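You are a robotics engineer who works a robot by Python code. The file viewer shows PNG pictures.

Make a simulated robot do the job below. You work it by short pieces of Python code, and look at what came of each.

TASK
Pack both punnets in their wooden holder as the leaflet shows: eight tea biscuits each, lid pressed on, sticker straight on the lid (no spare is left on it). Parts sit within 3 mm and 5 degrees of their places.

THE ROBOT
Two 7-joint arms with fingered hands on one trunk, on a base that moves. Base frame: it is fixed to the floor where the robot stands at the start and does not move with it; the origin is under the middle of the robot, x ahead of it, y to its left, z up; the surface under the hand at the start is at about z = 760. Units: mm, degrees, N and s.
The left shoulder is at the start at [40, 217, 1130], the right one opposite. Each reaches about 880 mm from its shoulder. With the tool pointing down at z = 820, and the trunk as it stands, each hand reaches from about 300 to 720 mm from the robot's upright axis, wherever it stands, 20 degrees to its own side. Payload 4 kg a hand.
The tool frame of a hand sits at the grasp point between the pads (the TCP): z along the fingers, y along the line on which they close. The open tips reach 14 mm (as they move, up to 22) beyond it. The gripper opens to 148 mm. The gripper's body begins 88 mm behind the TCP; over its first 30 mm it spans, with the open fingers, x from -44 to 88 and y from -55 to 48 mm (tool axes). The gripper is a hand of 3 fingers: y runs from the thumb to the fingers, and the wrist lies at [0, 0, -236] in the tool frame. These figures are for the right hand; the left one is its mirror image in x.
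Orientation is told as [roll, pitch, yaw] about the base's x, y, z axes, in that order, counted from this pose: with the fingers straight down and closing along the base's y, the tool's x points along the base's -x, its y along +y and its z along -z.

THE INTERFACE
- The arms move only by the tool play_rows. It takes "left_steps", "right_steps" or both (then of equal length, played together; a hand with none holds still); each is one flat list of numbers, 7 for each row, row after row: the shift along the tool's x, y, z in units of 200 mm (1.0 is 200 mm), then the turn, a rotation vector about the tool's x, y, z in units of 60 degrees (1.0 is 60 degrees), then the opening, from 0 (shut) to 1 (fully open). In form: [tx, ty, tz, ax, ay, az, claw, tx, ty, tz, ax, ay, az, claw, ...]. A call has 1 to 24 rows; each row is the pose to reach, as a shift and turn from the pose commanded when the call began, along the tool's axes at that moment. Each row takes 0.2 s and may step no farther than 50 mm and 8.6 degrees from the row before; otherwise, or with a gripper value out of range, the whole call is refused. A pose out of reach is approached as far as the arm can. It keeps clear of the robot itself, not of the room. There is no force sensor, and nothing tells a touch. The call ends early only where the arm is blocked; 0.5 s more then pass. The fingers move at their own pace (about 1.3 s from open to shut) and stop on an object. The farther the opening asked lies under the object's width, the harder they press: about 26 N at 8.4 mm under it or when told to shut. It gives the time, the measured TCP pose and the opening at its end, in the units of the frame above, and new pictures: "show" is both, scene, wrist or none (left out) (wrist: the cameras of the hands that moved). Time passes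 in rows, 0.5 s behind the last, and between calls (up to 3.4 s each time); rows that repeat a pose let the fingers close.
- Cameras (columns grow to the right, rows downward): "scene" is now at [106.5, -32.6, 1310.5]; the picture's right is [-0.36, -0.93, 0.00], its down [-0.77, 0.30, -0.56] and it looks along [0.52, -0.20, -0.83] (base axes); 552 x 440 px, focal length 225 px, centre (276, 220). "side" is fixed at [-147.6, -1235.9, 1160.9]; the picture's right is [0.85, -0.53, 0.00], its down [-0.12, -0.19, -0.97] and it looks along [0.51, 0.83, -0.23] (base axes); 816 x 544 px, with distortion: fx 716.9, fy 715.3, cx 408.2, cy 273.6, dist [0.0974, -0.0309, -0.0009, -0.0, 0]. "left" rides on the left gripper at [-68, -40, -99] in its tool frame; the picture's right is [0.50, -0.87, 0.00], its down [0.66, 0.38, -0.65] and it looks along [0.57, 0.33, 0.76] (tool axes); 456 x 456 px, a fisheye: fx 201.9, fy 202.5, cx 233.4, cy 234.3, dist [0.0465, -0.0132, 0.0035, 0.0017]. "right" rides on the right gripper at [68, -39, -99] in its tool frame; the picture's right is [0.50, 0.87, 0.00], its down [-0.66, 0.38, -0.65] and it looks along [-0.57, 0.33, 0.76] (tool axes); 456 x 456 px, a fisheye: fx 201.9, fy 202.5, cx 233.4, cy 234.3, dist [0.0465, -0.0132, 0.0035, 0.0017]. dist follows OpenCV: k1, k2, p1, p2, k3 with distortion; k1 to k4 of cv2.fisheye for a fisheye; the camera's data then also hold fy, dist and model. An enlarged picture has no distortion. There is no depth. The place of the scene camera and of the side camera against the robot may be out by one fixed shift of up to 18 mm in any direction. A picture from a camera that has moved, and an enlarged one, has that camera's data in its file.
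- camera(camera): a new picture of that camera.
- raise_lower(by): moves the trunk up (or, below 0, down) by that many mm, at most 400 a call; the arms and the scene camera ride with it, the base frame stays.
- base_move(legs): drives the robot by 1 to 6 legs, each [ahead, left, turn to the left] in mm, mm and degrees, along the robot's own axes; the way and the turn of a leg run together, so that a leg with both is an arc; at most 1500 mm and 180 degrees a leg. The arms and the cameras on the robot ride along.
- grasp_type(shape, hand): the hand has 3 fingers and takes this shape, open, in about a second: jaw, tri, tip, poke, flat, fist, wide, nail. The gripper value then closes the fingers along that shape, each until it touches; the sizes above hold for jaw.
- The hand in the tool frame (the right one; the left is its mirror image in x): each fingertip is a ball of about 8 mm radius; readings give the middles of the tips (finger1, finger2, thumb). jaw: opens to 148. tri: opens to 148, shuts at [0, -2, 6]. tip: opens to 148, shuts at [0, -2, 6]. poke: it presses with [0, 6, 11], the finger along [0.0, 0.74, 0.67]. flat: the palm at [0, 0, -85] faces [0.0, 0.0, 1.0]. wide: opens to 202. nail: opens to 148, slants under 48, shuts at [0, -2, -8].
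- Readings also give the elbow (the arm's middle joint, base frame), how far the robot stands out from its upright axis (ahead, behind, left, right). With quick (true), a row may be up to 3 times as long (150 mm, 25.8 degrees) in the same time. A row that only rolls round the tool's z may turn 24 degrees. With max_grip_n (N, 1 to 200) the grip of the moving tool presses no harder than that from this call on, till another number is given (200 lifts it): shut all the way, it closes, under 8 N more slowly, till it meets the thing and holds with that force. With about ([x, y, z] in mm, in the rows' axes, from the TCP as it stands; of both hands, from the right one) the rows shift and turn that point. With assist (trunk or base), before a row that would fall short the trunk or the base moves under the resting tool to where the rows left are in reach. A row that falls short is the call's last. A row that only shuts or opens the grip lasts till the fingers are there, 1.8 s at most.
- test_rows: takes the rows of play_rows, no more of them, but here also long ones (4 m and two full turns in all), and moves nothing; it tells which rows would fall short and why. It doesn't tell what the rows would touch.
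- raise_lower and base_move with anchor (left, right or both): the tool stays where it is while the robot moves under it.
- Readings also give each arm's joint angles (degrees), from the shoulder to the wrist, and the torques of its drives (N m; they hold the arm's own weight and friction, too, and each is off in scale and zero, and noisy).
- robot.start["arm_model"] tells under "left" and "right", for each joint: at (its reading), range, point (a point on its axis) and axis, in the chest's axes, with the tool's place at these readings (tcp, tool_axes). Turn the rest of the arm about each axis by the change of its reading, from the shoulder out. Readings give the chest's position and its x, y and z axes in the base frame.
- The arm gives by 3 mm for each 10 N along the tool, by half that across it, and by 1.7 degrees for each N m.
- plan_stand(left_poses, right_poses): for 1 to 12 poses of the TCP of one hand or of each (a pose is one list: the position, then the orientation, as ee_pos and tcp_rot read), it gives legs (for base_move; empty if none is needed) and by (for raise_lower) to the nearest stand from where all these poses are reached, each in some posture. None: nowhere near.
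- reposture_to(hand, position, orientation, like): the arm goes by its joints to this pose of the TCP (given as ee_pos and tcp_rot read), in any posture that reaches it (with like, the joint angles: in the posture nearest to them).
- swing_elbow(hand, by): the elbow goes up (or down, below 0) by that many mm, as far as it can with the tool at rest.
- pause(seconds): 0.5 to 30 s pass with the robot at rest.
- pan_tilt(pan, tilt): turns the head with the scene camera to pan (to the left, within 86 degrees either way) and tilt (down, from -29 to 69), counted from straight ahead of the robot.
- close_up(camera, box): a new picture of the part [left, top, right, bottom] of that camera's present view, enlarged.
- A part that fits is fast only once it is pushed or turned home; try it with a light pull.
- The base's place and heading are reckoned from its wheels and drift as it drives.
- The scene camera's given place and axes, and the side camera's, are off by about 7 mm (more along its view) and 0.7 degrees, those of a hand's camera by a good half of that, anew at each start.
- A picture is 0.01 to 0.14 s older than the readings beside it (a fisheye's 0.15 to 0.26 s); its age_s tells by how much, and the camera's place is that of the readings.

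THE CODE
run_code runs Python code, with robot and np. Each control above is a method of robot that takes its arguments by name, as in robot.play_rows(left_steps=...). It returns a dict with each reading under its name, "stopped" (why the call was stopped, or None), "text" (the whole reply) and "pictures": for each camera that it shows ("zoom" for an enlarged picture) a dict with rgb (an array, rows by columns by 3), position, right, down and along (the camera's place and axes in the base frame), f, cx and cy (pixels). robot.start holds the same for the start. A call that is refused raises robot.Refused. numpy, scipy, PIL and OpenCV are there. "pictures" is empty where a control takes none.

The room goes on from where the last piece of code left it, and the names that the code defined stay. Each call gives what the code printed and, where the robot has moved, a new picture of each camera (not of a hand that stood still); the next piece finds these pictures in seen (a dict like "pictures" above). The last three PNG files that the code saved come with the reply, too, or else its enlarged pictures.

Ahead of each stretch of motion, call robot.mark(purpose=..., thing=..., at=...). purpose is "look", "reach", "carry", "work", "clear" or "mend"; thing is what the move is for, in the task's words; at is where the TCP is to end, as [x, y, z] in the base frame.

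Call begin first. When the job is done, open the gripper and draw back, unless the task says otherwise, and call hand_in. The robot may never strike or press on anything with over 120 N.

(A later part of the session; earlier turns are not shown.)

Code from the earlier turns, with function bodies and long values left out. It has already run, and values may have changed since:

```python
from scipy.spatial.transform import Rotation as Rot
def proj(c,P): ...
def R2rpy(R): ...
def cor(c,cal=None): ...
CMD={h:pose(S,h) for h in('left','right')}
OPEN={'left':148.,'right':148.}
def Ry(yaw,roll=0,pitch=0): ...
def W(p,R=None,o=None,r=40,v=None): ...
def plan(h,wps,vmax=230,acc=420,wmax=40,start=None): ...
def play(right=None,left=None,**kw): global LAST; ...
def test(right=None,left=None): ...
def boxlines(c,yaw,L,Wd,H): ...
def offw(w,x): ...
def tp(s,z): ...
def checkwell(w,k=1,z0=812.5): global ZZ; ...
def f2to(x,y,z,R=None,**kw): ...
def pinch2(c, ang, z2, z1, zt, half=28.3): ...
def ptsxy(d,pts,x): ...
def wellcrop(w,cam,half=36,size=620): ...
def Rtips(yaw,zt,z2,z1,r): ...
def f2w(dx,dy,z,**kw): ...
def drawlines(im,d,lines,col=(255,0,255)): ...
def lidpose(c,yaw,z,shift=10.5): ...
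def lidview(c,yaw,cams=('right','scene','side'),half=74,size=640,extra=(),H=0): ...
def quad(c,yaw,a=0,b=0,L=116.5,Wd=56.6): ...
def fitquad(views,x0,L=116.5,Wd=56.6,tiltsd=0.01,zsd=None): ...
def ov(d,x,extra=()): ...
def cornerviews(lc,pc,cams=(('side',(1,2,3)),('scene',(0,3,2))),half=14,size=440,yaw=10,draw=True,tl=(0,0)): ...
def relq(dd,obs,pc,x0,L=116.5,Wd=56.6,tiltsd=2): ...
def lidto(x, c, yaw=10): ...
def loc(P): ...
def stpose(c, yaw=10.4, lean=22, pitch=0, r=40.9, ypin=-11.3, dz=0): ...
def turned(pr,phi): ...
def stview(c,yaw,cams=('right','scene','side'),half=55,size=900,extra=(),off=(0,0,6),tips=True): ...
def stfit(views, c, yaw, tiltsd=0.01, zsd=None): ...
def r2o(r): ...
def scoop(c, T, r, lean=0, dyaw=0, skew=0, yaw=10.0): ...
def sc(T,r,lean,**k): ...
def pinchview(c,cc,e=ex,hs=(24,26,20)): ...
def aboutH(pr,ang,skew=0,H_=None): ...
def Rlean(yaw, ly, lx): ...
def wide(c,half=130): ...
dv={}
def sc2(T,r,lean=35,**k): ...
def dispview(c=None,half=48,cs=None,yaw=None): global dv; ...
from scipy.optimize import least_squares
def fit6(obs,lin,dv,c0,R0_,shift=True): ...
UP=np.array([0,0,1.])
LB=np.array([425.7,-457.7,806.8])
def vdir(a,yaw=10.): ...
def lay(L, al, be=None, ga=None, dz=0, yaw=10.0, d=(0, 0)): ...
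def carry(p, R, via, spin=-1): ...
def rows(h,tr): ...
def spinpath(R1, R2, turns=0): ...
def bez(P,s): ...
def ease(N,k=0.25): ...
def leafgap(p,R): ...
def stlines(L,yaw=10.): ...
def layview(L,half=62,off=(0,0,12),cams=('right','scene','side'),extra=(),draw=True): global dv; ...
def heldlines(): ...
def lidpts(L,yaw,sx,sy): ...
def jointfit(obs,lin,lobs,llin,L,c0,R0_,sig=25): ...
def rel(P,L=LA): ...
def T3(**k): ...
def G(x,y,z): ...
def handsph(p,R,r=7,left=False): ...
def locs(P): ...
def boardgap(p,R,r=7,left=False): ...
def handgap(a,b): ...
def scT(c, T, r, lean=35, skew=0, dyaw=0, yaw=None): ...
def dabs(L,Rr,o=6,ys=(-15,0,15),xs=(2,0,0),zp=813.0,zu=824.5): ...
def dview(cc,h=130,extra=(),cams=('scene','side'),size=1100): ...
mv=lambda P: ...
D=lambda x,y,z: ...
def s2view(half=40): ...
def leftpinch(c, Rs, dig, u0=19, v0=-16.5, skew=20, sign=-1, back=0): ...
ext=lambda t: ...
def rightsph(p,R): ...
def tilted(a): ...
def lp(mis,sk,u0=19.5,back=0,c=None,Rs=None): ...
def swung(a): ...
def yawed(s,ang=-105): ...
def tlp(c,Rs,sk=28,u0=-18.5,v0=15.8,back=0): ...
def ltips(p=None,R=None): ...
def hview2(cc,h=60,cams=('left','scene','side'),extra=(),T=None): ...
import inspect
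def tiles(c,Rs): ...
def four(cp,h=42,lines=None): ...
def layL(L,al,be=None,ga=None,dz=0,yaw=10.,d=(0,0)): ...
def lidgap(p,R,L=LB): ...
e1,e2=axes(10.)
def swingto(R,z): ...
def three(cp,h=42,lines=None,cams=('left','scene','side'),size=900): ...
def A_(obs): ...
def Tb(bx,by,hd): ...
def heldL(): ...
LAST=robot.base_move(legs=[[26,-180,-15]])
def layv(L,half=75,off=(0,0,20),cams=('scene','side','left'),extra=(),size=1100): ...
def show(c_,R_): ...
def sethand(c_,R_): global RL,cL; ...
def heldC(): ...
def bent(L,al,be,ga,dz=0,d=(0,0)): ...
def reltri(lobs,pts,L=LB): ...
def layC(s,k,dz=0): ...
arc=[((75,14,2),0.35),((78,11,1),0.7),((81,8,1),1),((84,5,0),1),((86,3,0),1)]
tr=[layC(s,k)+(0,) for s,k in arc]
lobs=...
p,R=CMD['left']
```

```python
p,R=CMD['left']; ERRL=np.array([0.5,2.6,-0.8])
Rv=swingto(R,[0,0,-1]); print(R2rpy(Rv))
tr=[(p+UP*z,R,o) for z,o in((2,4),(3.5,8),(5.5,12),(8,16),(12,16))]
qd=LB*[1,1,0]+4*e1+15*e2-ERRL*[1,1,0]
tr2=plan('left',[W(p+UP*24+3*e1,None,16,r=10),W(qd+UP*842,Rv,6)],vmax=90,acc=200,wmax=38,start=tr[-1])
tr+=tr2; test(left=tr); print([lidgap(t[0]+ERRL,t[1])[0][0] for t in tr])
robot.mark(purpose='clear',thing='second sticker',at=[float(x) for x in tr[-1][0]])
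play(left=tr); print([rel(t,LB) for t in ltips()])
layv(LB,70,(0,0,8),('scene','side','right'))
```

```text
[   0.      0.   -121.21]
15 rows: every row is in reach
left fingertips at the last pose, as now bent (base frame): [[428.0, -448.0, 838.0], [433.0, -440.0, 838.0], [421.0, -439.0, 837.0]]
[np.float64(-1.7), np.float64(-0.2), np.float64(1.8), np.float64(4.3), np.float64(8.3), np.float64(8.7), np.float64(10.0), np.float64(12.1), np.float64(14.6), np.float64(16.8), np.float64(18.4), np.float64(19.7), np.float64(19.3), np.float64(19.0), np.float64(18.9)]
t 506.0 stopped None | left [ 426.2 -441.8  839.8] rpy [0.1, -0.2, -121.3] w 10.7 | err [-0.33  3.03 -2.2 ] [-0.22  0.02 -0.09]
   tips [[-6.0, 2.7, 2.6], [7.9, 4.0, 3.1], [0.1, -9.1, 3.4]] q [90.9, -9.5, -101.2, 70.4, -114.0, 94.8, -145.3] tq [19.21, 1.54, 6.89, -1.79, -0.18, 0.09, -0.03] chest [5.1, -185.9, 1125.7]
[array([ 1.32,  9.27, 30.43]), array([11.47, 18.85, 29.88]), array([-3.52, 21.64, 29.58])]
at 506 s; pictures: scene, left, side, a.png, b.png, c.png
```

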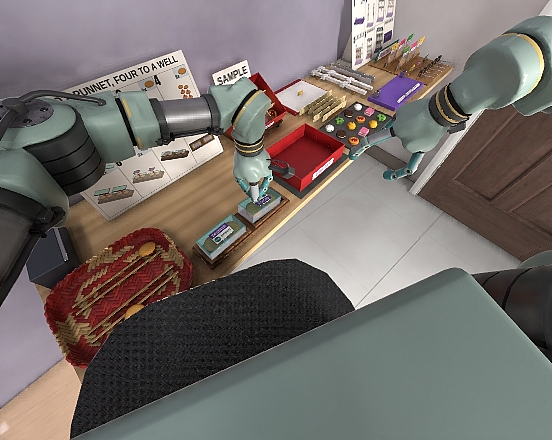

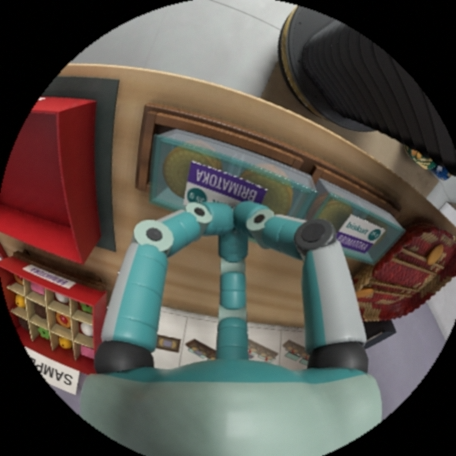

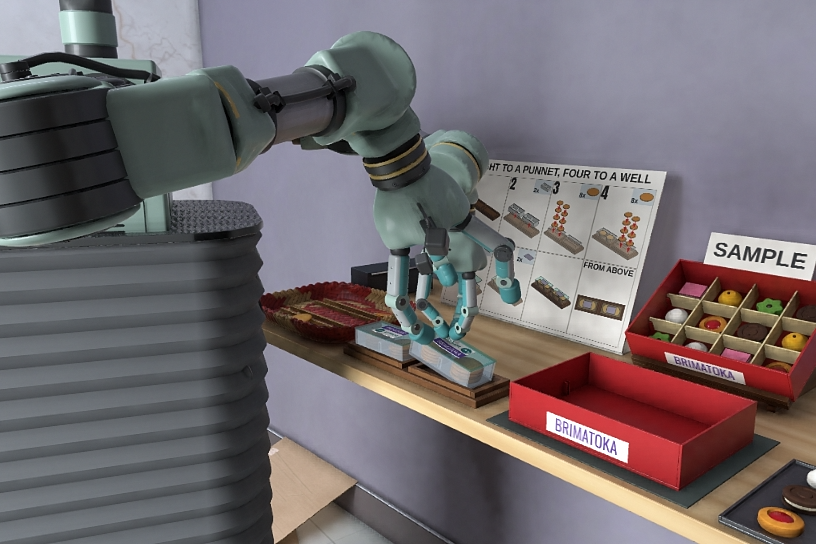

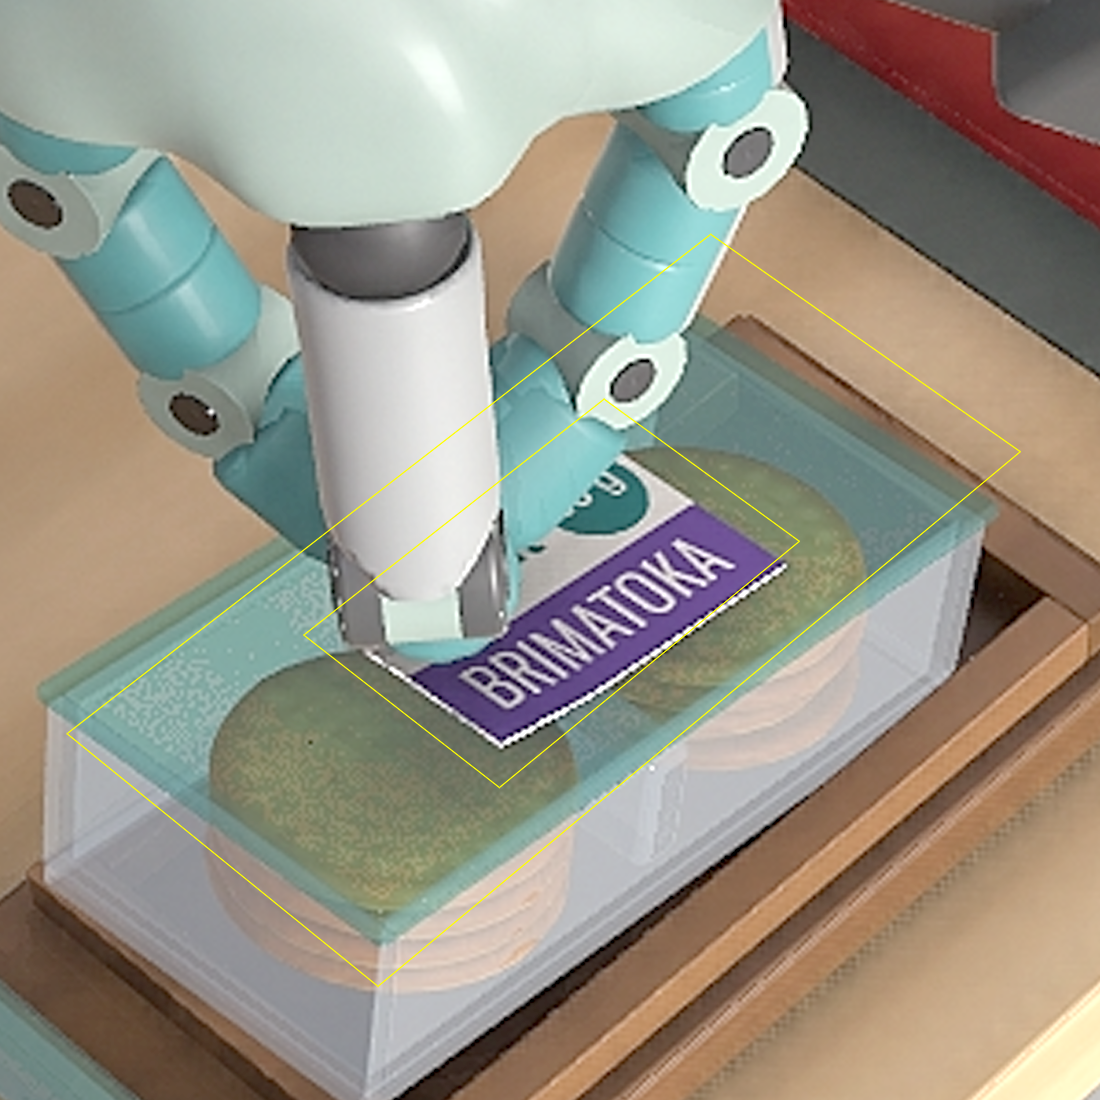

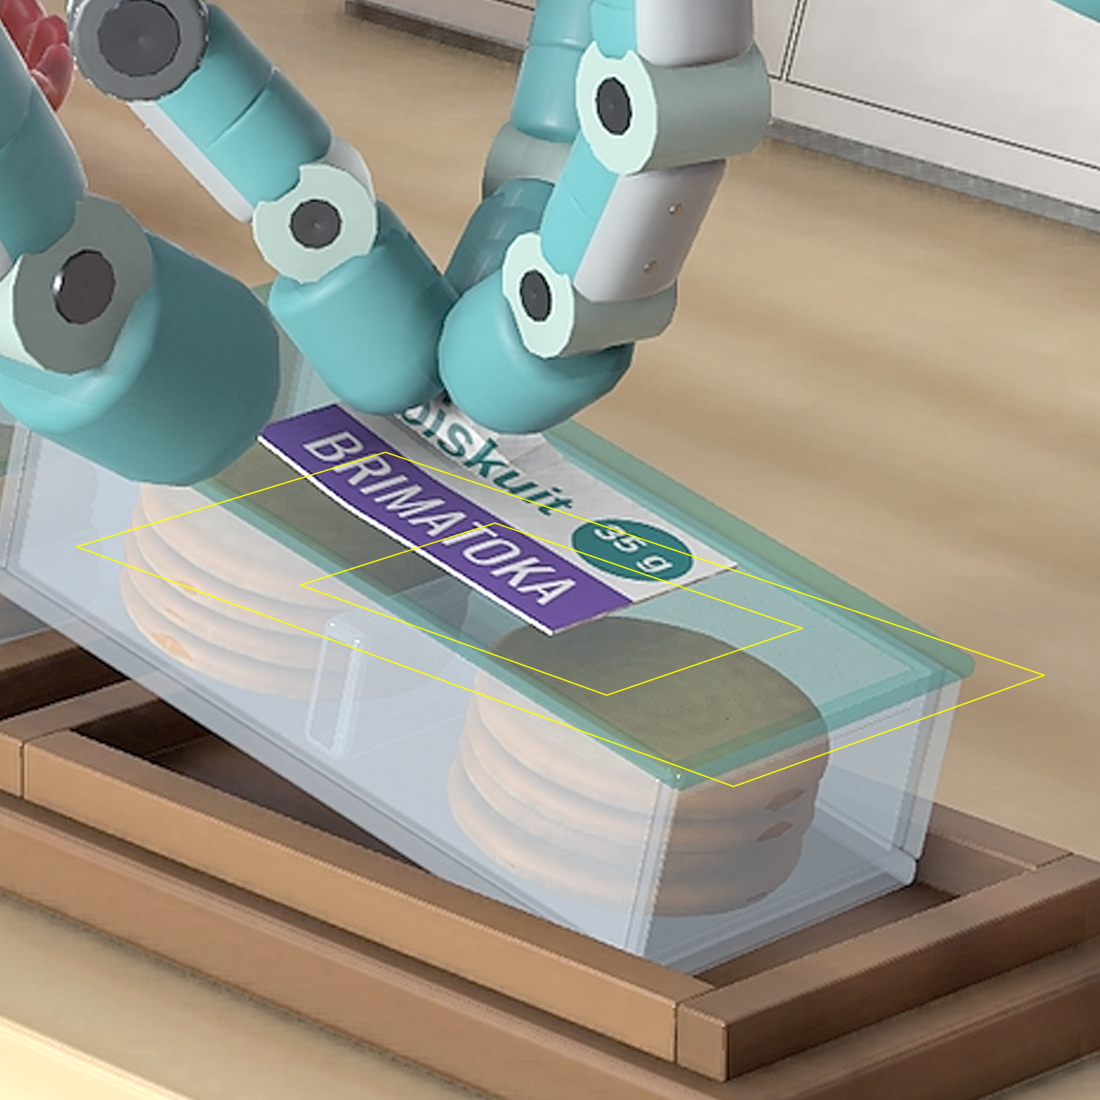

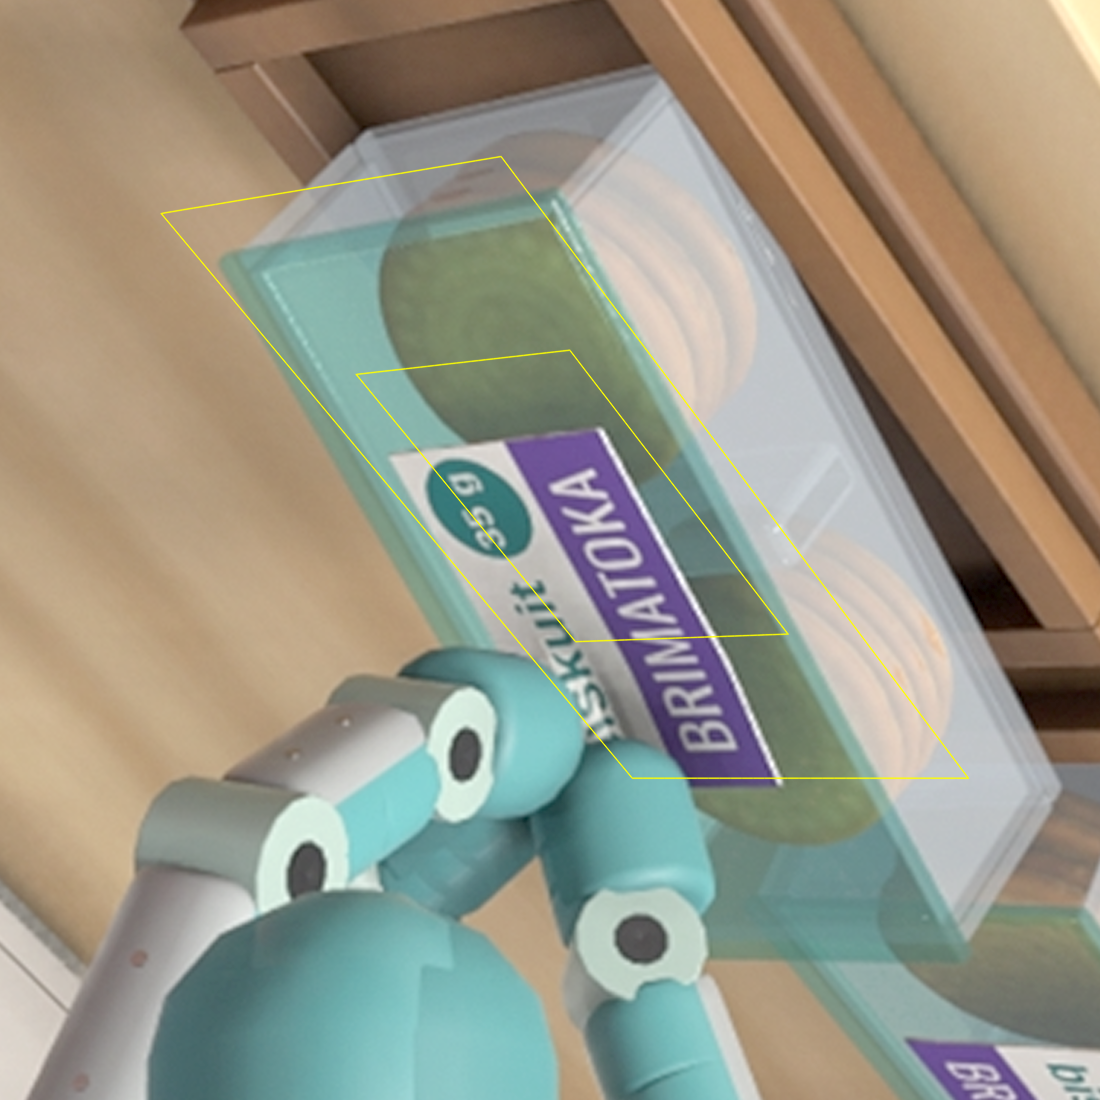

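```python
SH={'side':np.array([-0.3,2.2]),'right':np.array([5.,-8.4]),'scene':np.array([23.,11.])}
def fitlid(lobs,llin=()):
    def P(x,s): return LB+x[:3]+Rot.from_rotvec(x[3:]).apply(s[0]*28.3*e1+s[1]*58.25*e2)
    def res(x):
        out=[(proj(cor(dv[k]),P(x,s))[0]+SH[k]-uv) for k,s,uv in lobs]
        for k,s0,s1,uv in llin:
            a,b=proj(cor(dv[k]),[P(x,s0),P(x,s1)])+SH[k]; t=(b-a)/np.linalg.norm(b-a); out.append([(uv-a)@[-t[1],t[0]]])
        return np.concatenate(out)
    s=least_squares(res,np.zeros(6)); x=s.x; print('res',np.round(s.fun,1)); print('shift',rel(LB+x[:3],LB),'rot e1,e2,up',np.degrees([x[3:]@e1,x[3:]@e2,x[5]]))
    return x[:3],Rot.from_rotvec(x[3:]).as_matrix()
lobs=A_([('scene',(1,1),(39,691)),('scene',(-1,1),(381,935)),('scene',(-1,-1),(997,513)),('side',(-1,-1),(675,773)),('side',(1,-1),(972,657)),('right',(1,-1),(220,258)),('right',(-1,-1),(552,197)),('right',(-1,1),(967,960))])
tP,RPn=fitlid(lobs)
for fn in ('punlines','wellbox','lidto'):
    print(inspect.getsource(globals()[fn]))
lob0=A_([(k,(0,0),proj(cor(dv[k]),LB)[0]+SH[k]) for k in SH])
o_=reltri(lob0,{'botNR':{'side':(640,957),'right':(657,66)},'botFR':{'side':(916,884),'right':(358,131)},'botNL':{'scene':(366,1098),'right':(1062,785)},
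 'BL':{'scene':(501,742),'side':(259,437),'right':(779,785)},'BR':{'scene':(785,563),'side':(551,629),'right':(599,428)},'TR':{'side':(736,565),'right':(390,455)}})
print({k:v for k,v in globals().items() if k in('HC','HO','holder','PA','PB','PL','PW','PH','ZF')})
```

```text
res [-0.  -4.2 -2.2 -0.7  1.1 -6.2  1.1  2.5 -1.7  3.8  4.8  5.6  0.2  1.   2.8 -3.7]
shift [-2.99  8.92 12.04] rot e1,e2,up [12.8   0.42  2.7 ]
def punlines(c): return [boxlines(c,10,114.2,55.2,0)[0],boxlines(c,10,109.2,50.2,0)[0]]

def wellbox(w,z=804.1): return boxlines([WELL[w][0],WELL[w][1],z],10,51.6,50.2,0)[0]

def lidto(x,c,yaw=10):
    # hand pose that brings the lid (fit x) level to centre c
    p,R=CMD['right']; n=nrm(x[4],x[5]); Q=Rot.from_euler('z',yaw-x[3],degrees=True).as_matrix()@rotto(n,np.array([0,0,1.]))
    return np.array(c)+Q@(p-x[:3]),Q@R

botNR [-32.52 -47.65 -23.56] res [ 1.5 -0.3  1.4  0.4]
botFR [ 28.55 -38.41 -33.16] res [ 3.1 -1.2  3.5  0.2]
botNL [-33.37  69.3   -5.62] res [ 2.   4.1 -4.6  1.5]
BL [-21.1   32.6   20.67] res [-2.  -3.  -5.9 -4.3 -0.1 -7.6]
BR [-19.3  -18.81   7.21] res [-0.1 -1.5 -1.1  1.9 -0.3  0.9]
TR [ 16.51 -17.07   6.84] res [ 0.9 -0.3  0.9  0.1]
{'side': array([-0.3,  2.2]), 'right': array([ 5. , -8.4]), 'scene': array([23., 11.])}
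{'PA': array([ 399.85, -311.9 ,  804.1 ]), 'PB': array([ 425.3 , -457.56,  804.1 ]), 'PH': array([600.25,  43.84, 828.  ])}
at 506 s; pictures: none, as the robot has not moved
```

```python
HP=33.; Eb=LB-57.1*e2-HP*UP
def Tpun(dE,psi,th,ro=0):
    Q=Rot.from_euler('z',psi,degrees=True).as_matrix()@Rot.from_rotvec(np.radians(th)*e1).as_matrix()@Rot.from_rotvec(np.radians(ro)*e2).as_matrix()
    return Eb+dE[0]*e1+dE[1]*e2+dE[2]*UP-Q@Eb,Q
def punstate(tP,RPn):
    dE=rel(LB+tP+RPn@(Eb-LB),Eb); B=np.array([e1,e2,UP]).T; psi,th,ro=Rot.from_matrix(B.T@RPn@B).as_euler('ZXY',degrees=True); return np.array([*dE,psi,th,ro])
def handfor(s,s0,p,R):
    t0,Q0=Tpun(s0[:3],*s0[3:]); t,Q=Tpun(s[:3],*s[3:]); pp=p+ERRL
    return t+Q@(Q0.T@(pp-t0))-ERRL,Q@Q0.T@R
s0=punstate(tP,RPn); print(s0)
s1=np.array([0.,1.5,s0[2],0,7.5,0]); p,R=CMD['left']
tr=[handfor(s0+(s1-s0)*np.array([min(1,1.3*k),k,k,min(1,1.3*k),k*k,k]),s0,p,R)+(OPEN['left'],) for k in ease(9,0.3)]
print([np.round(rel(t[0],LB),1) for t in tr]); test(left=tr)
robot.mark(purpose='mend',thing='right punnet',at=[float(x) for x in tr[-1][0]])
play(left=tr)
def punl(s):
    t,Q=Tpun(s[:3],*s[3:]); return [np.array([t+Q@P for P in L]) for L in (boxlines(LB,10,116.5,56.6,0)[0],boxlines(LB-HP*UP,10,114.2,55.2,0)[0])]
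layv(LB,80,(0,0,-5),('scene','side','right'),punl(s1))
```

```text
[-0.78 17.71  0.2   2.7  12.81  0.12]
[array([ 3.2, 12. , 35.2]), array([ 3.6, 10.6, 35.1]), array([ 4.2,  8.6, 34.8]), array([ 4.8,  6.6, 34.3]), array([ 5.5,  5. , 33.5]), array([ 6.2,  3.6, 32.4]), array([ 6.3,  2.6, 31.1]), array([ 6.3,  2.2, 30.2]), array([ 6.3,  2. , 29.9])]
9 rows: every row is in reach
left fingertips at the last pose, as now bent (base frame): [[432.0, -459.0, 833.0], [440.0, -448.0, 832.0], [425.0, -448.0, 831.0]]
t 508.1 stopped None | left [ 431.9 -452.1  835.6] rpy [3.6, -3.7, -124.0] w 6.4 | err [ 0.36  2.53 -1.12] [0.13 0.12 0.05]
   tips [[-9.8, 7.0, 6.1], [10.2, 5.0, 5.6], [0.1, -11.3, 5.5]] q [89.3, -7.6, -100.0, 72.9, -115.9, 89.7, -144.4] tq [18.1, 1.54, 7.66, -0.6, -0.26, -0.12, 0.04] chest [5.2, -185.8, 1125.7]
at 508 s; pictures: scene, left, side, a.png, b.png, c.png
```

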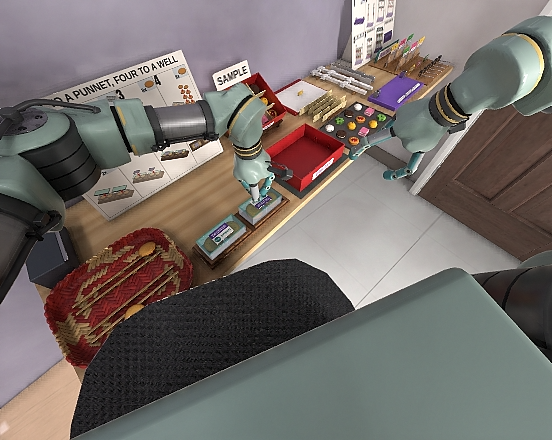

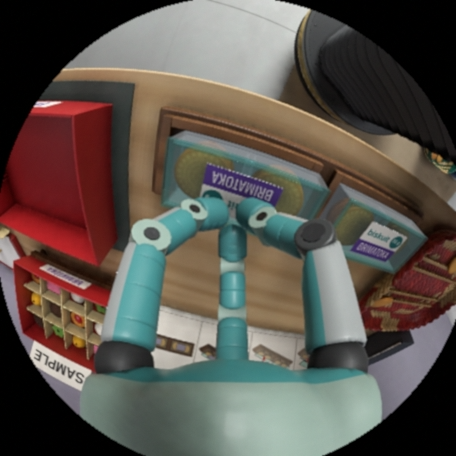

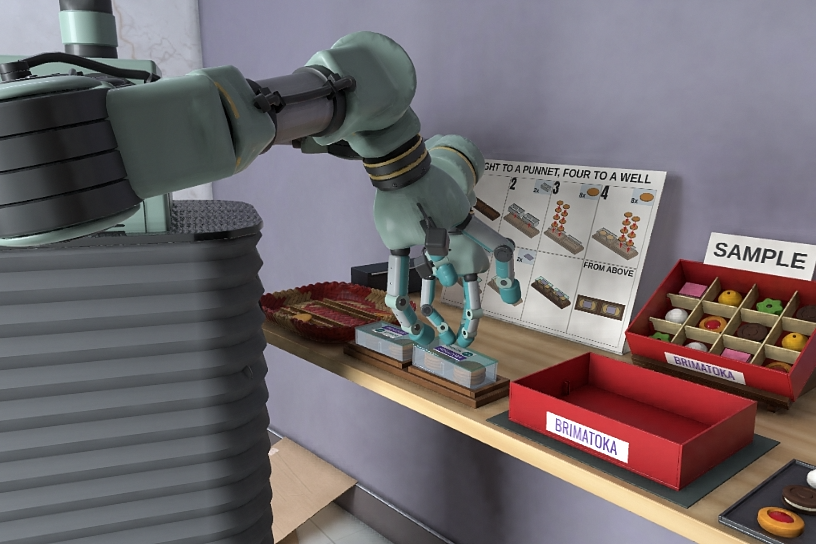

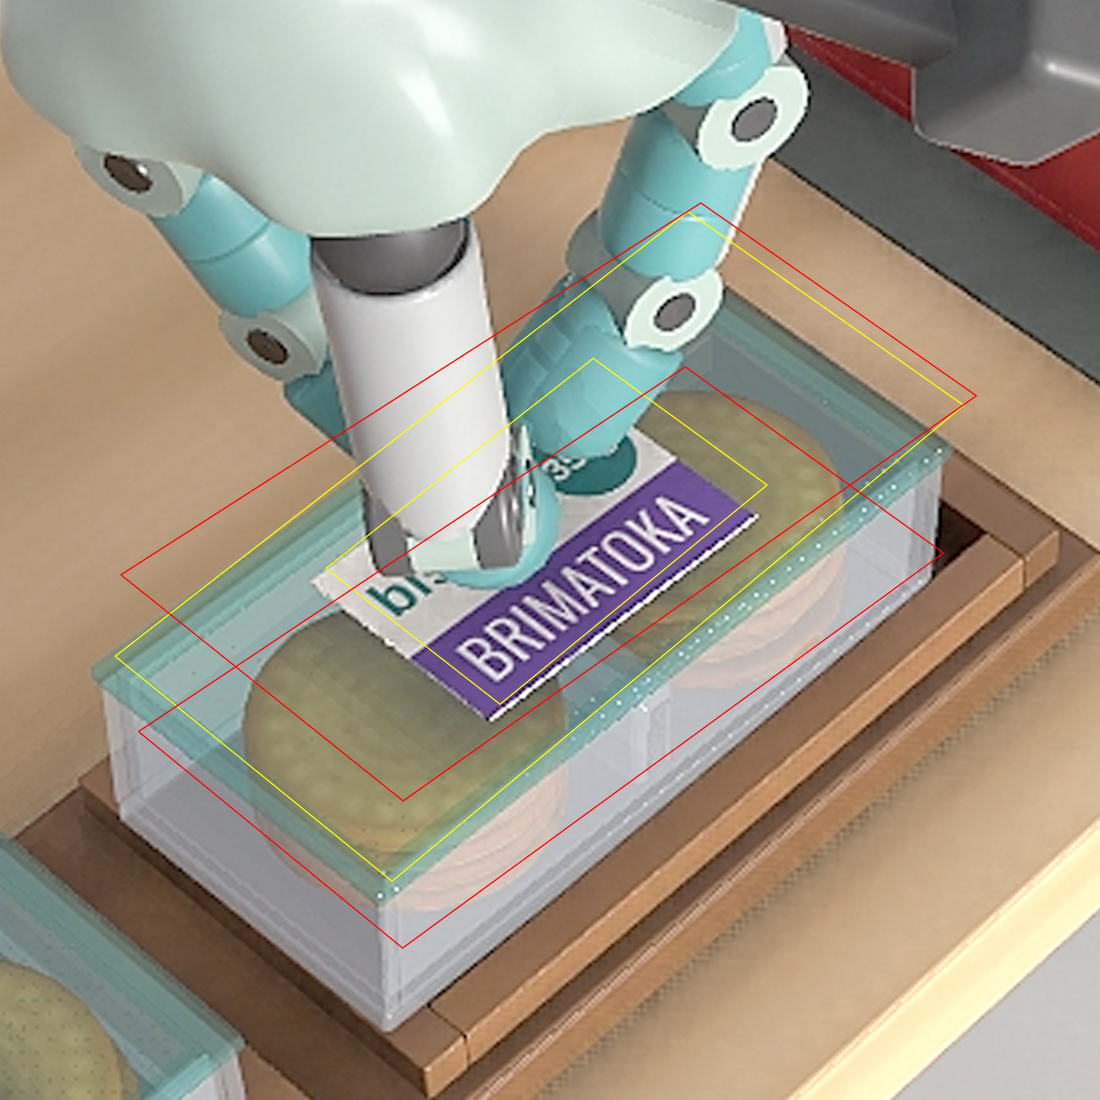

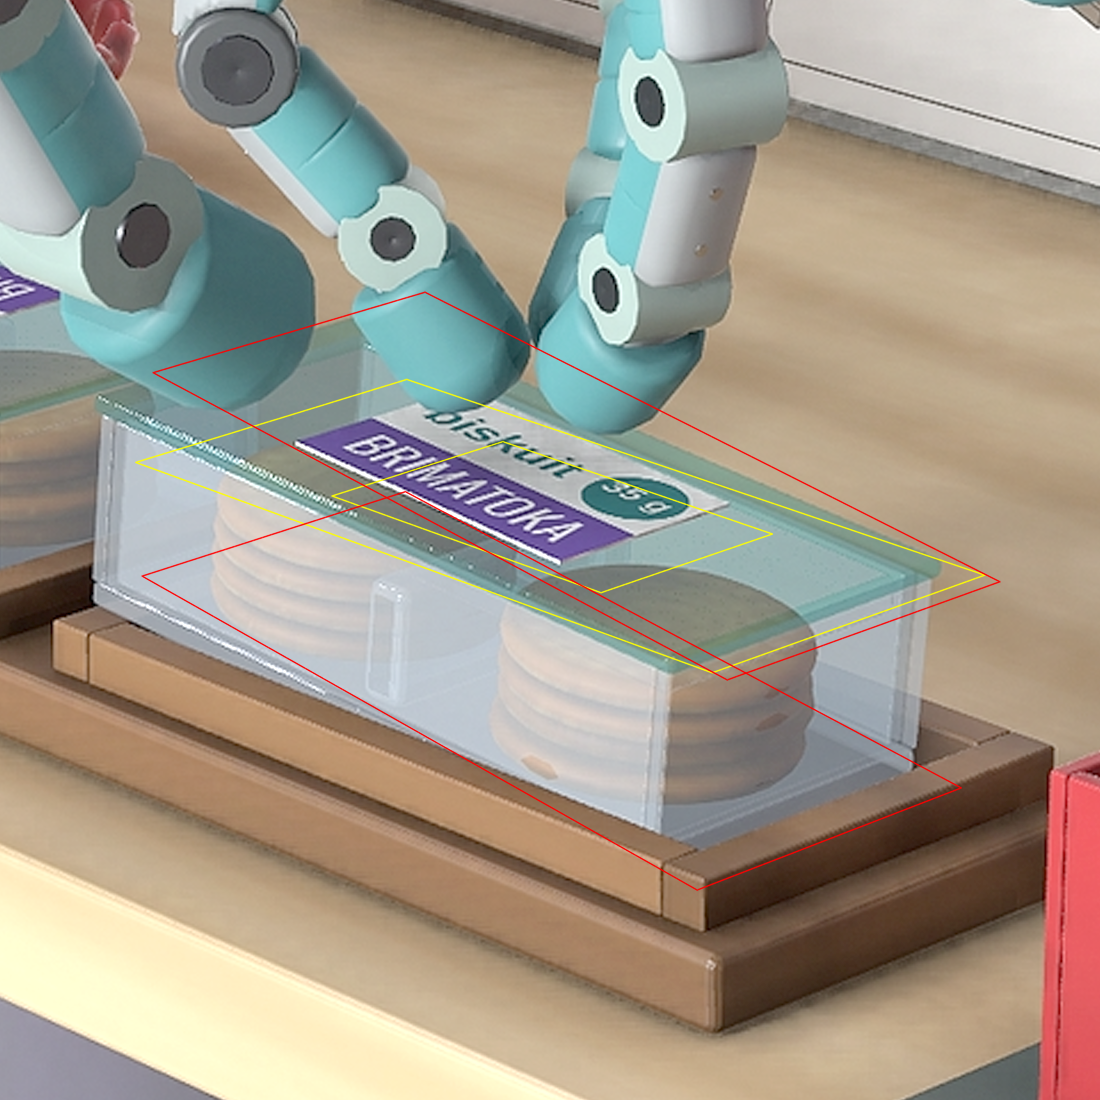

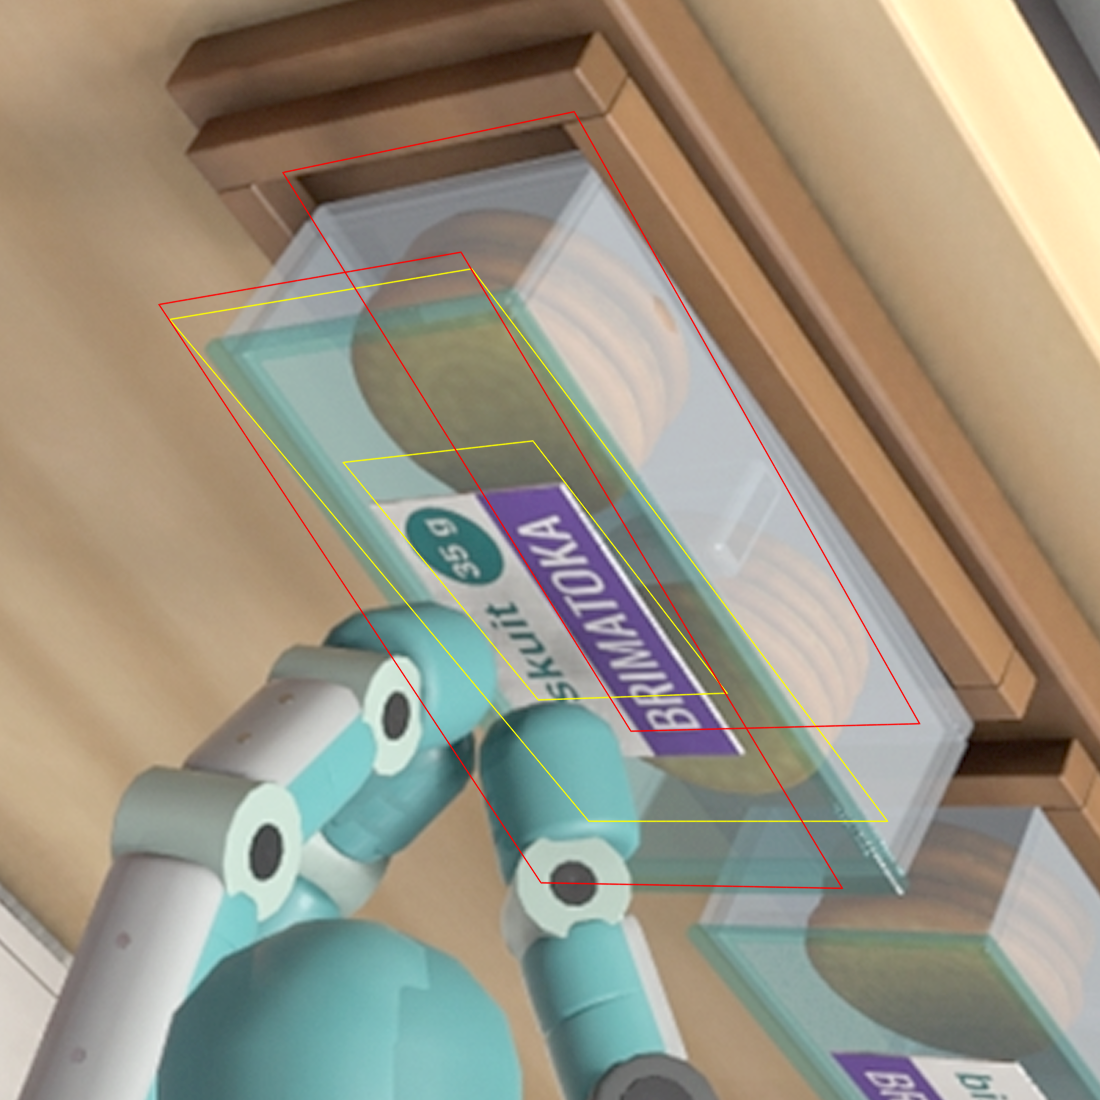

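```python
SH0=dict(SH); SH={k:v*70/80 for k,v in SH0.items()}
lobs=A_([('scene',(1,1),(91,670)),('scene',(-1,1),(379,899)),('scene',(-1,-1),(952,446)),('side',(-1,1),(97,398)),('side',(-1,-1),(668,661)),('side',(1,-1),(940,563)),('right',(1,-1),(205,346)),('right',(-1,-1),(510,298)),('right',(-1,1),(902,892))])
tP,RPn=fitlid(lobs); s0=punstate(tP,RPn); print(s0)
print('left lid edge',[rel(LB+tP+RPn@(a*28.3*e1+58.25*e2),LB) for a in(-1,1)])
p,R=CMD['left']
for yw in(-121,-110):
    print(yw,[np.round([(Ry(yw)@np.array(t))@e1,(Ry(yw)@np.array(t))@e2],1) for t in LAST['left_fingertips']])
print([rel(t,LB) for t in ltips()])
```

```text
res [ 2.1 -2.5 -2.3 -5.4 -0.3 -0.5 -1.8  2.7  2.1  1.1 -0.3  1.8  4.5  3.6 -0.6  2.5  2.7 -2.3]
shift [-0.99  7.59  4.13] rot e1,e2,up [4.28 0.1  0.6 ]
[-0.47 10.22 -0.05  0.6   4.29  0.08]
left lid edge [array([-29.9 ,  65.37,   8.52]), array([26.7 , 65.97,  8.44])]
-121 [array([ -1.1, -12. ]), array([10.5,  4.4]), array([-8.5,  7.5])]
-110 [array([  1.2, -12. ]), array([9.4, 6.3]), array([-9.7,  5.7])]
[array([ 5.33, -7.98, 23.8 ]), array([17.76,  7.8 , 22.88]), array([-0.99, 11.82, 22.61])]
at 508 s; pictures: none, as the robot has not moved
```

```python
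ERRL=np.array([0.3,2.6,-1.1])
def onB(a,b,z): return LB+a*e1+b*e2+z*UP-ERRL
Rn=Ry(-116)
tr=plan('left',[W(onB(0,70,31),None,6,r=20),W(onB(-1,95,28),Rn,6,r=7),W(onB(-1,94,18.3),Rn,6,r=3,v=45),W(onB(-1,75,18.3),Rn,6,v=16)],vmax=110,acc=260)
test(left=tr); print([tuple(np.round(rel(t[0]+ERRL,LB)[1:])) for t in tr])
robot.mark(purpose='mend',thing='right punnet',at=[float(x) for x in tr[-1][0]])
play(left=tr); print([rel(t,LB) for t in ltips()])
layv(LB,80,(0,0,-5),('scene','side','right'))
```

```text
13 rows: every row is in reach
left fingertips at the last pose, as now bent (base frame): [[413.0, -396.0, 819.0], [421.0, -378.0, 819.0], [403.0, -380.0, 819.0]]
[(np.float64(9.0), np.float64(29.0)), (np.float64(24.0), np.float64(29.0)), (np.float64(45.0), np.float64(30.0)), (np.float64(66.0), np.float64(31.0)), (np.float64(85.0), np.float64(29.0)), (np.float64(94.0), np.float64(25.0)), (np.float64(93.0), np.float64(19.0)), (np.float64(90.0), np.float64(18.0)), (np.float64(87.0), np.float64(18.0)), (np.float64(84.0), np.float64(18.0)), (np.float64(81.0), np.float64(18.0)), (np.float64(78.0), np.float64(18.0)), (np.float64(75.0), np.float64(18.0))]
t 511.3 stopped None | left [ 411.5 -384.2  824.3] rpy [-0.2, -0.1, -116.2] w 6.4 | err [ 0.11  2.41 -1.9 ] [-0.    0.22 -0.2 ]
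   tips [[-9.8, 7.0, 6.1], [10.2, 5.0, 5.6], [0.1, -11.3, 5.5]] q [89.6, -0.2, -101.3, 87.4, -118.0, 93.9, -131.6] tq [17.35, 1.32, 8.28, -0.75, -0.08, 0.03, -0.02] chest [4.8, -185.2, 1125.7]
[array([-1.38, 62.81, 11.39]), array([ 8.82, 80.13, 11.86]), array([-10.3 ,  81.61,  12.04])]
at 511 s; pictures: scene, left, side, a.png, b.png, c.png
```

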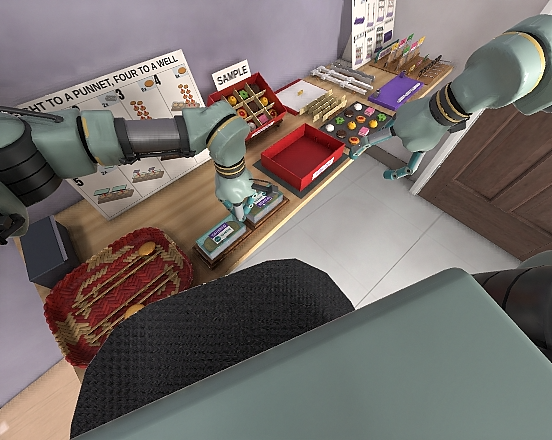

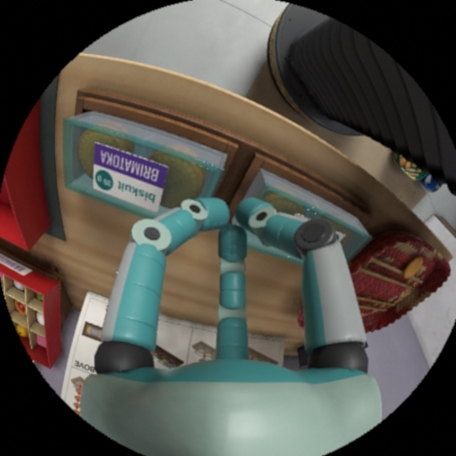

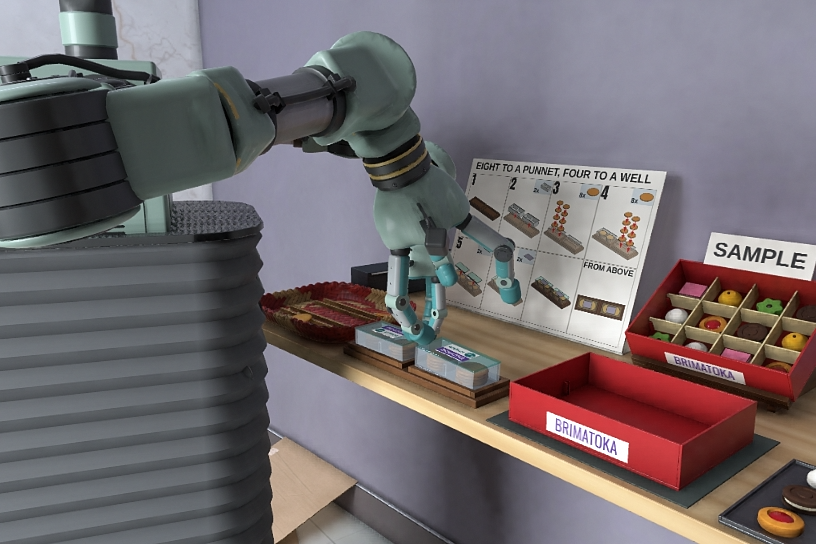

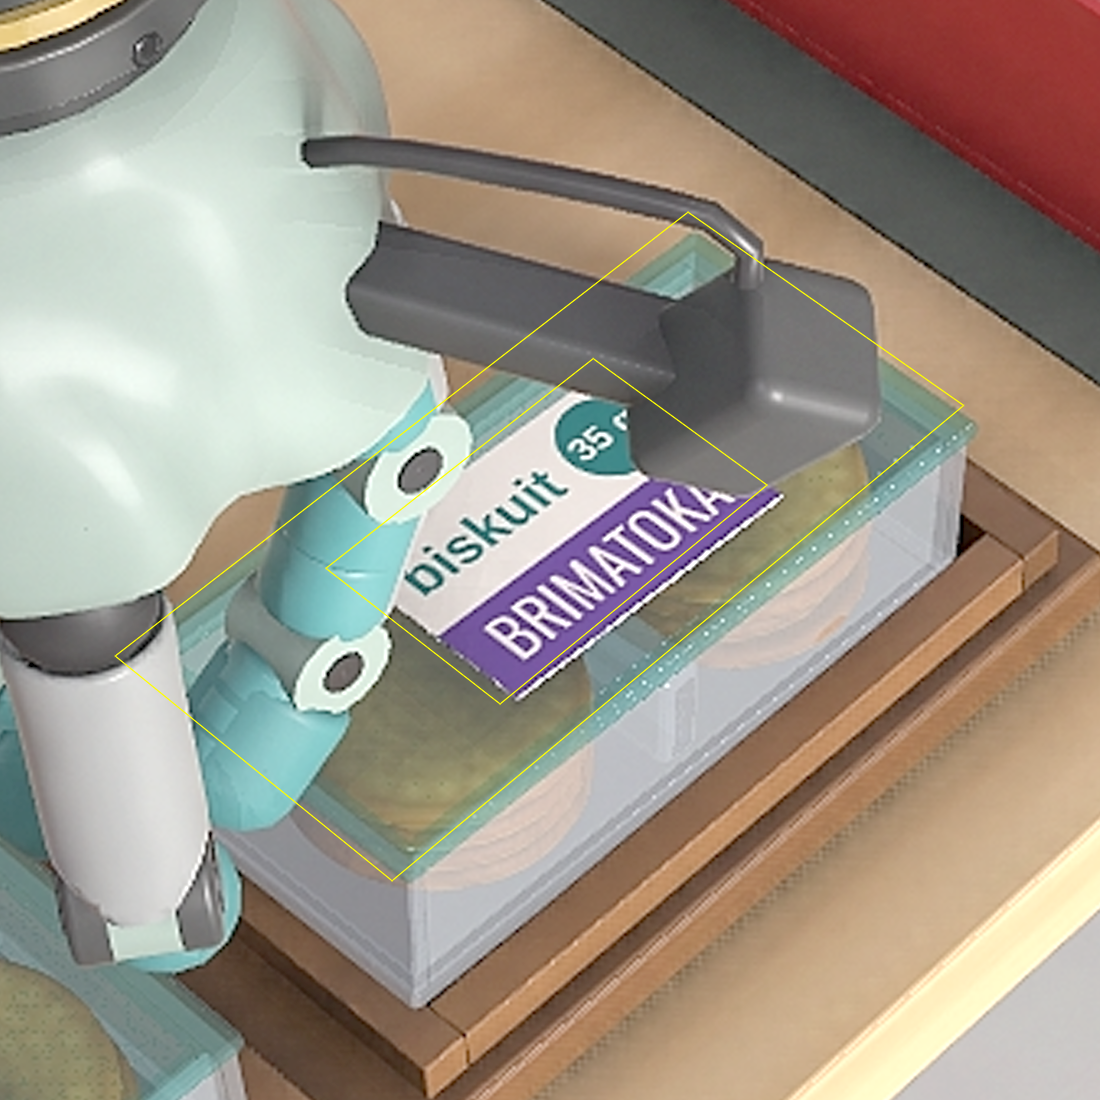

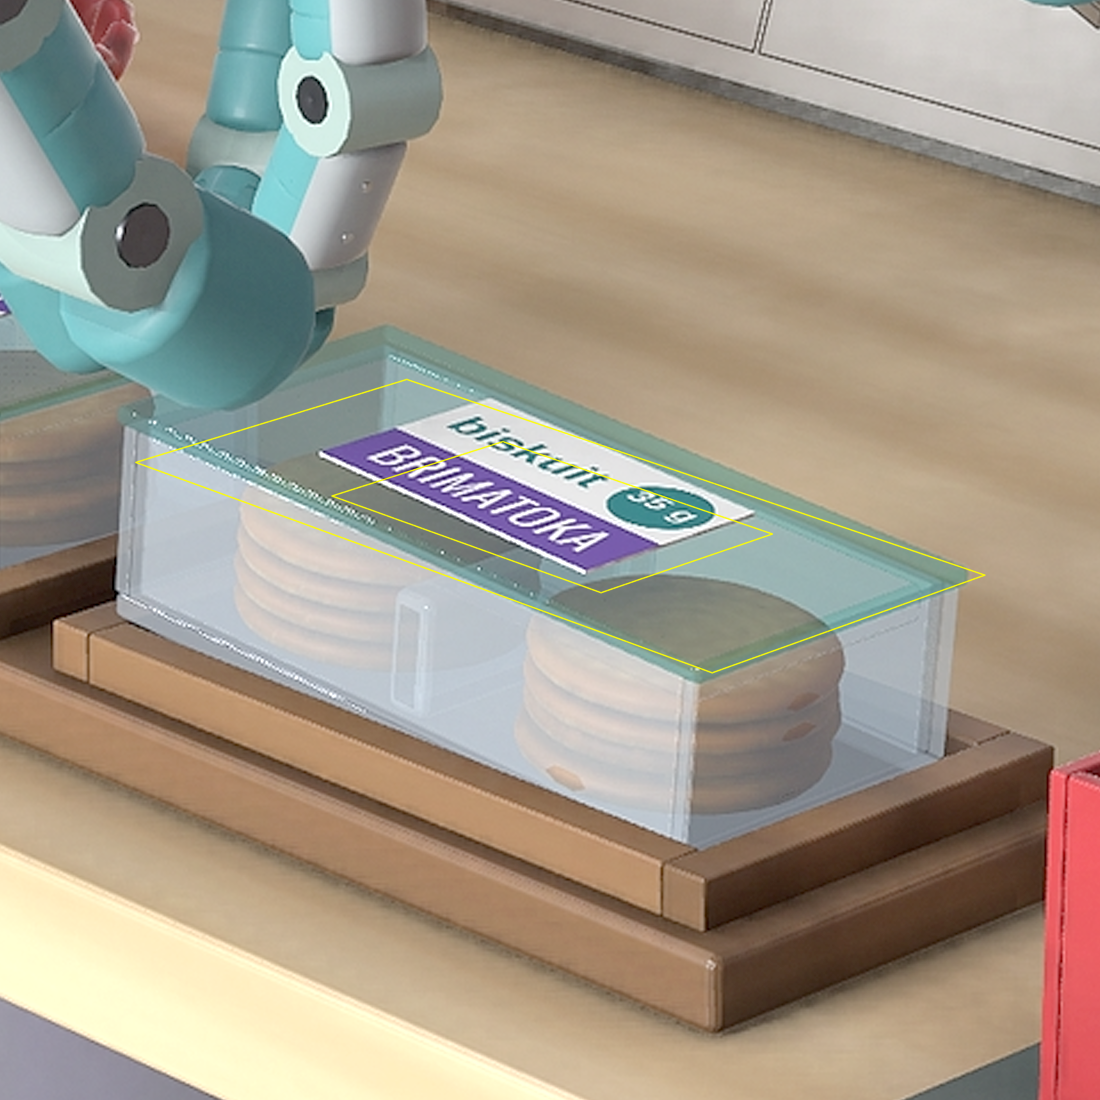

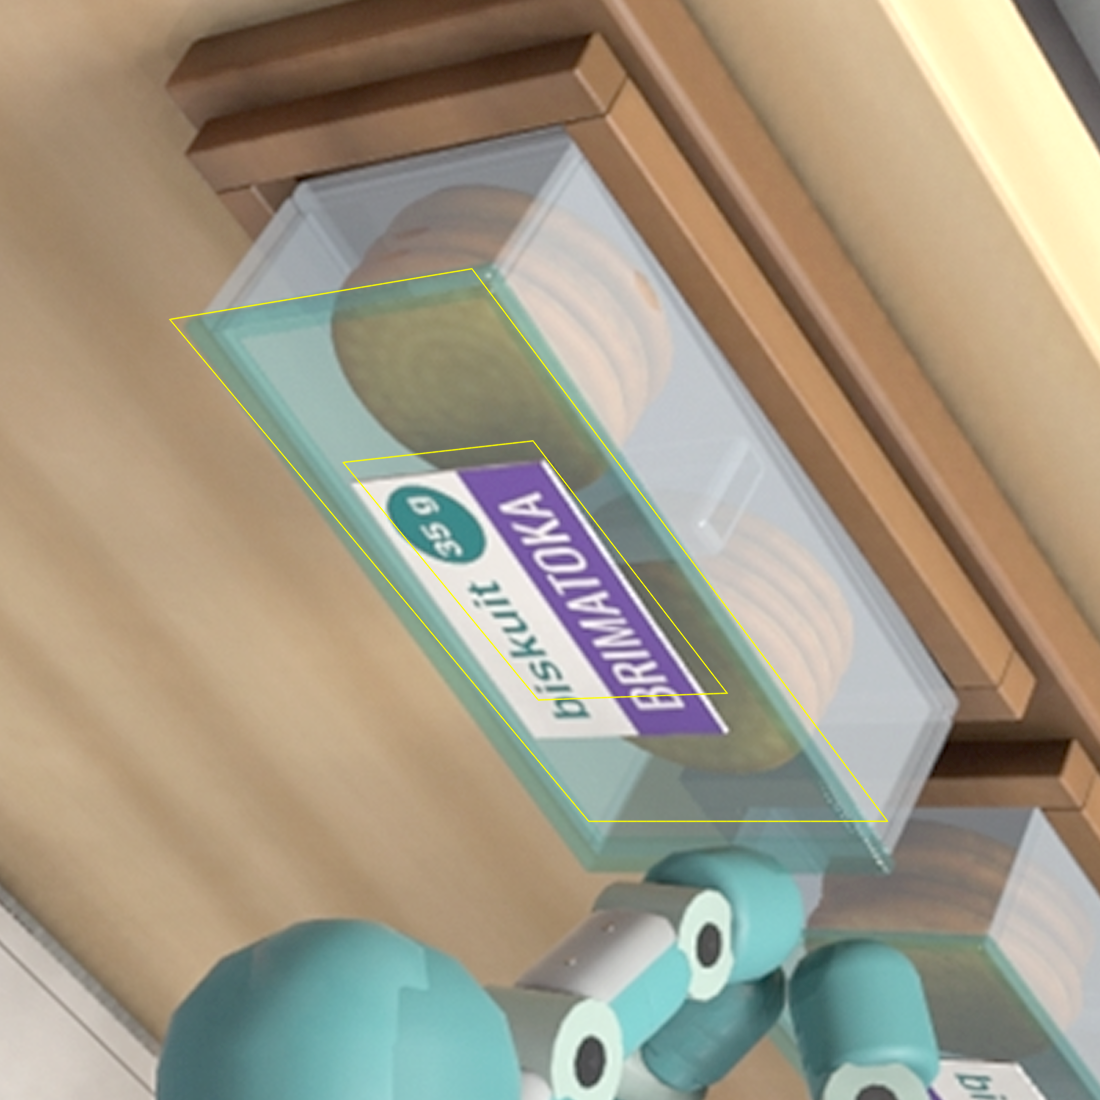

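```python
lobs=A_([('scene',(1,-1),(696,231)),('scene',(-1,1),(408,871)),('scene',(-1,-1),(976,424)),('side',(-1,1),(118,406)),('side',(1,1),(386,323)),('side',(-1,-1),(695,671)),('side',(1,-1),(966,571)),('right',(1,-1),(183,324)),('right',(-1,-1),(488,276)),('right',(-1,1),(888,873)),('right',(1,1),(592,872))])
tP,RPn=fitlid(lobs); s0=punstate(tP,RPn); print(s0)
print('left lid edge',[rel(LB+tP+RPn@(a*28.3*e1+58.25*e2),LB) for a in(-1,1)])
tr=[(onB(-1,b,z),Rn,6) for b,z in((73.8,17.8),(72.3,17.6),(70.8,17.6),(69.5,17.6),(68.5,17.6))]
robot.mark(purpose='mend',thing='right punnet',at=[float(x) for x in tr[-1][0]])
play(left=tr); print([rel(t,LB) for t in ltips()])
layv(LB,80,(0,0,-5),('scene','side','right'))
```

```text
res [ 1.   1.4 -1.  -2.4  0.3  0.3 -1.   0.  -0.3 -0.1  2.6 -1.1  0.5 -0.7  4.6  3.8 -0.3 -1.9  1.5 -1.2 -2.4 -1.5]
shift [-1.26  2.4   4.73] rot e1,e2,up [ 4.39 -0.1   0.75]
[-0.47  5.1   0.46  0.76  4.39 -0.13]
left lid edge [array([-30.33,  60.11,   9.13]), array([26.27, 60.85,  9.26])]
t 512.4 stopped None | left [ 412.9 -390.5  824.7] rpy [-0.2, -0.1, -116.2] w 6.4 | err [ 0.38  2.51 -0.8 ] [-0.    0.22 -0.2 ]
   tips [[-9.8, 7.0, 6.1], [10.2, 5.0, 5.6], [0.3, -11.5, 6.3]] q [89.6, -1.1, -101.4, 85.8, -117.7, 93.8, -132.2] tq [18.89, 1.36, 7.91, -1.22, -0.07, 0.05, -0.13] chest [4.8, -185.4, 1125.7]
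[array([-1.1 , 56.36, 11.79]), array([ 9.1 , 73.68, 12.26]), array([-10.06,  75.44,  11.64])]
at 512 s; pictures: scene, left, side, a.png, b.png, c.png
```

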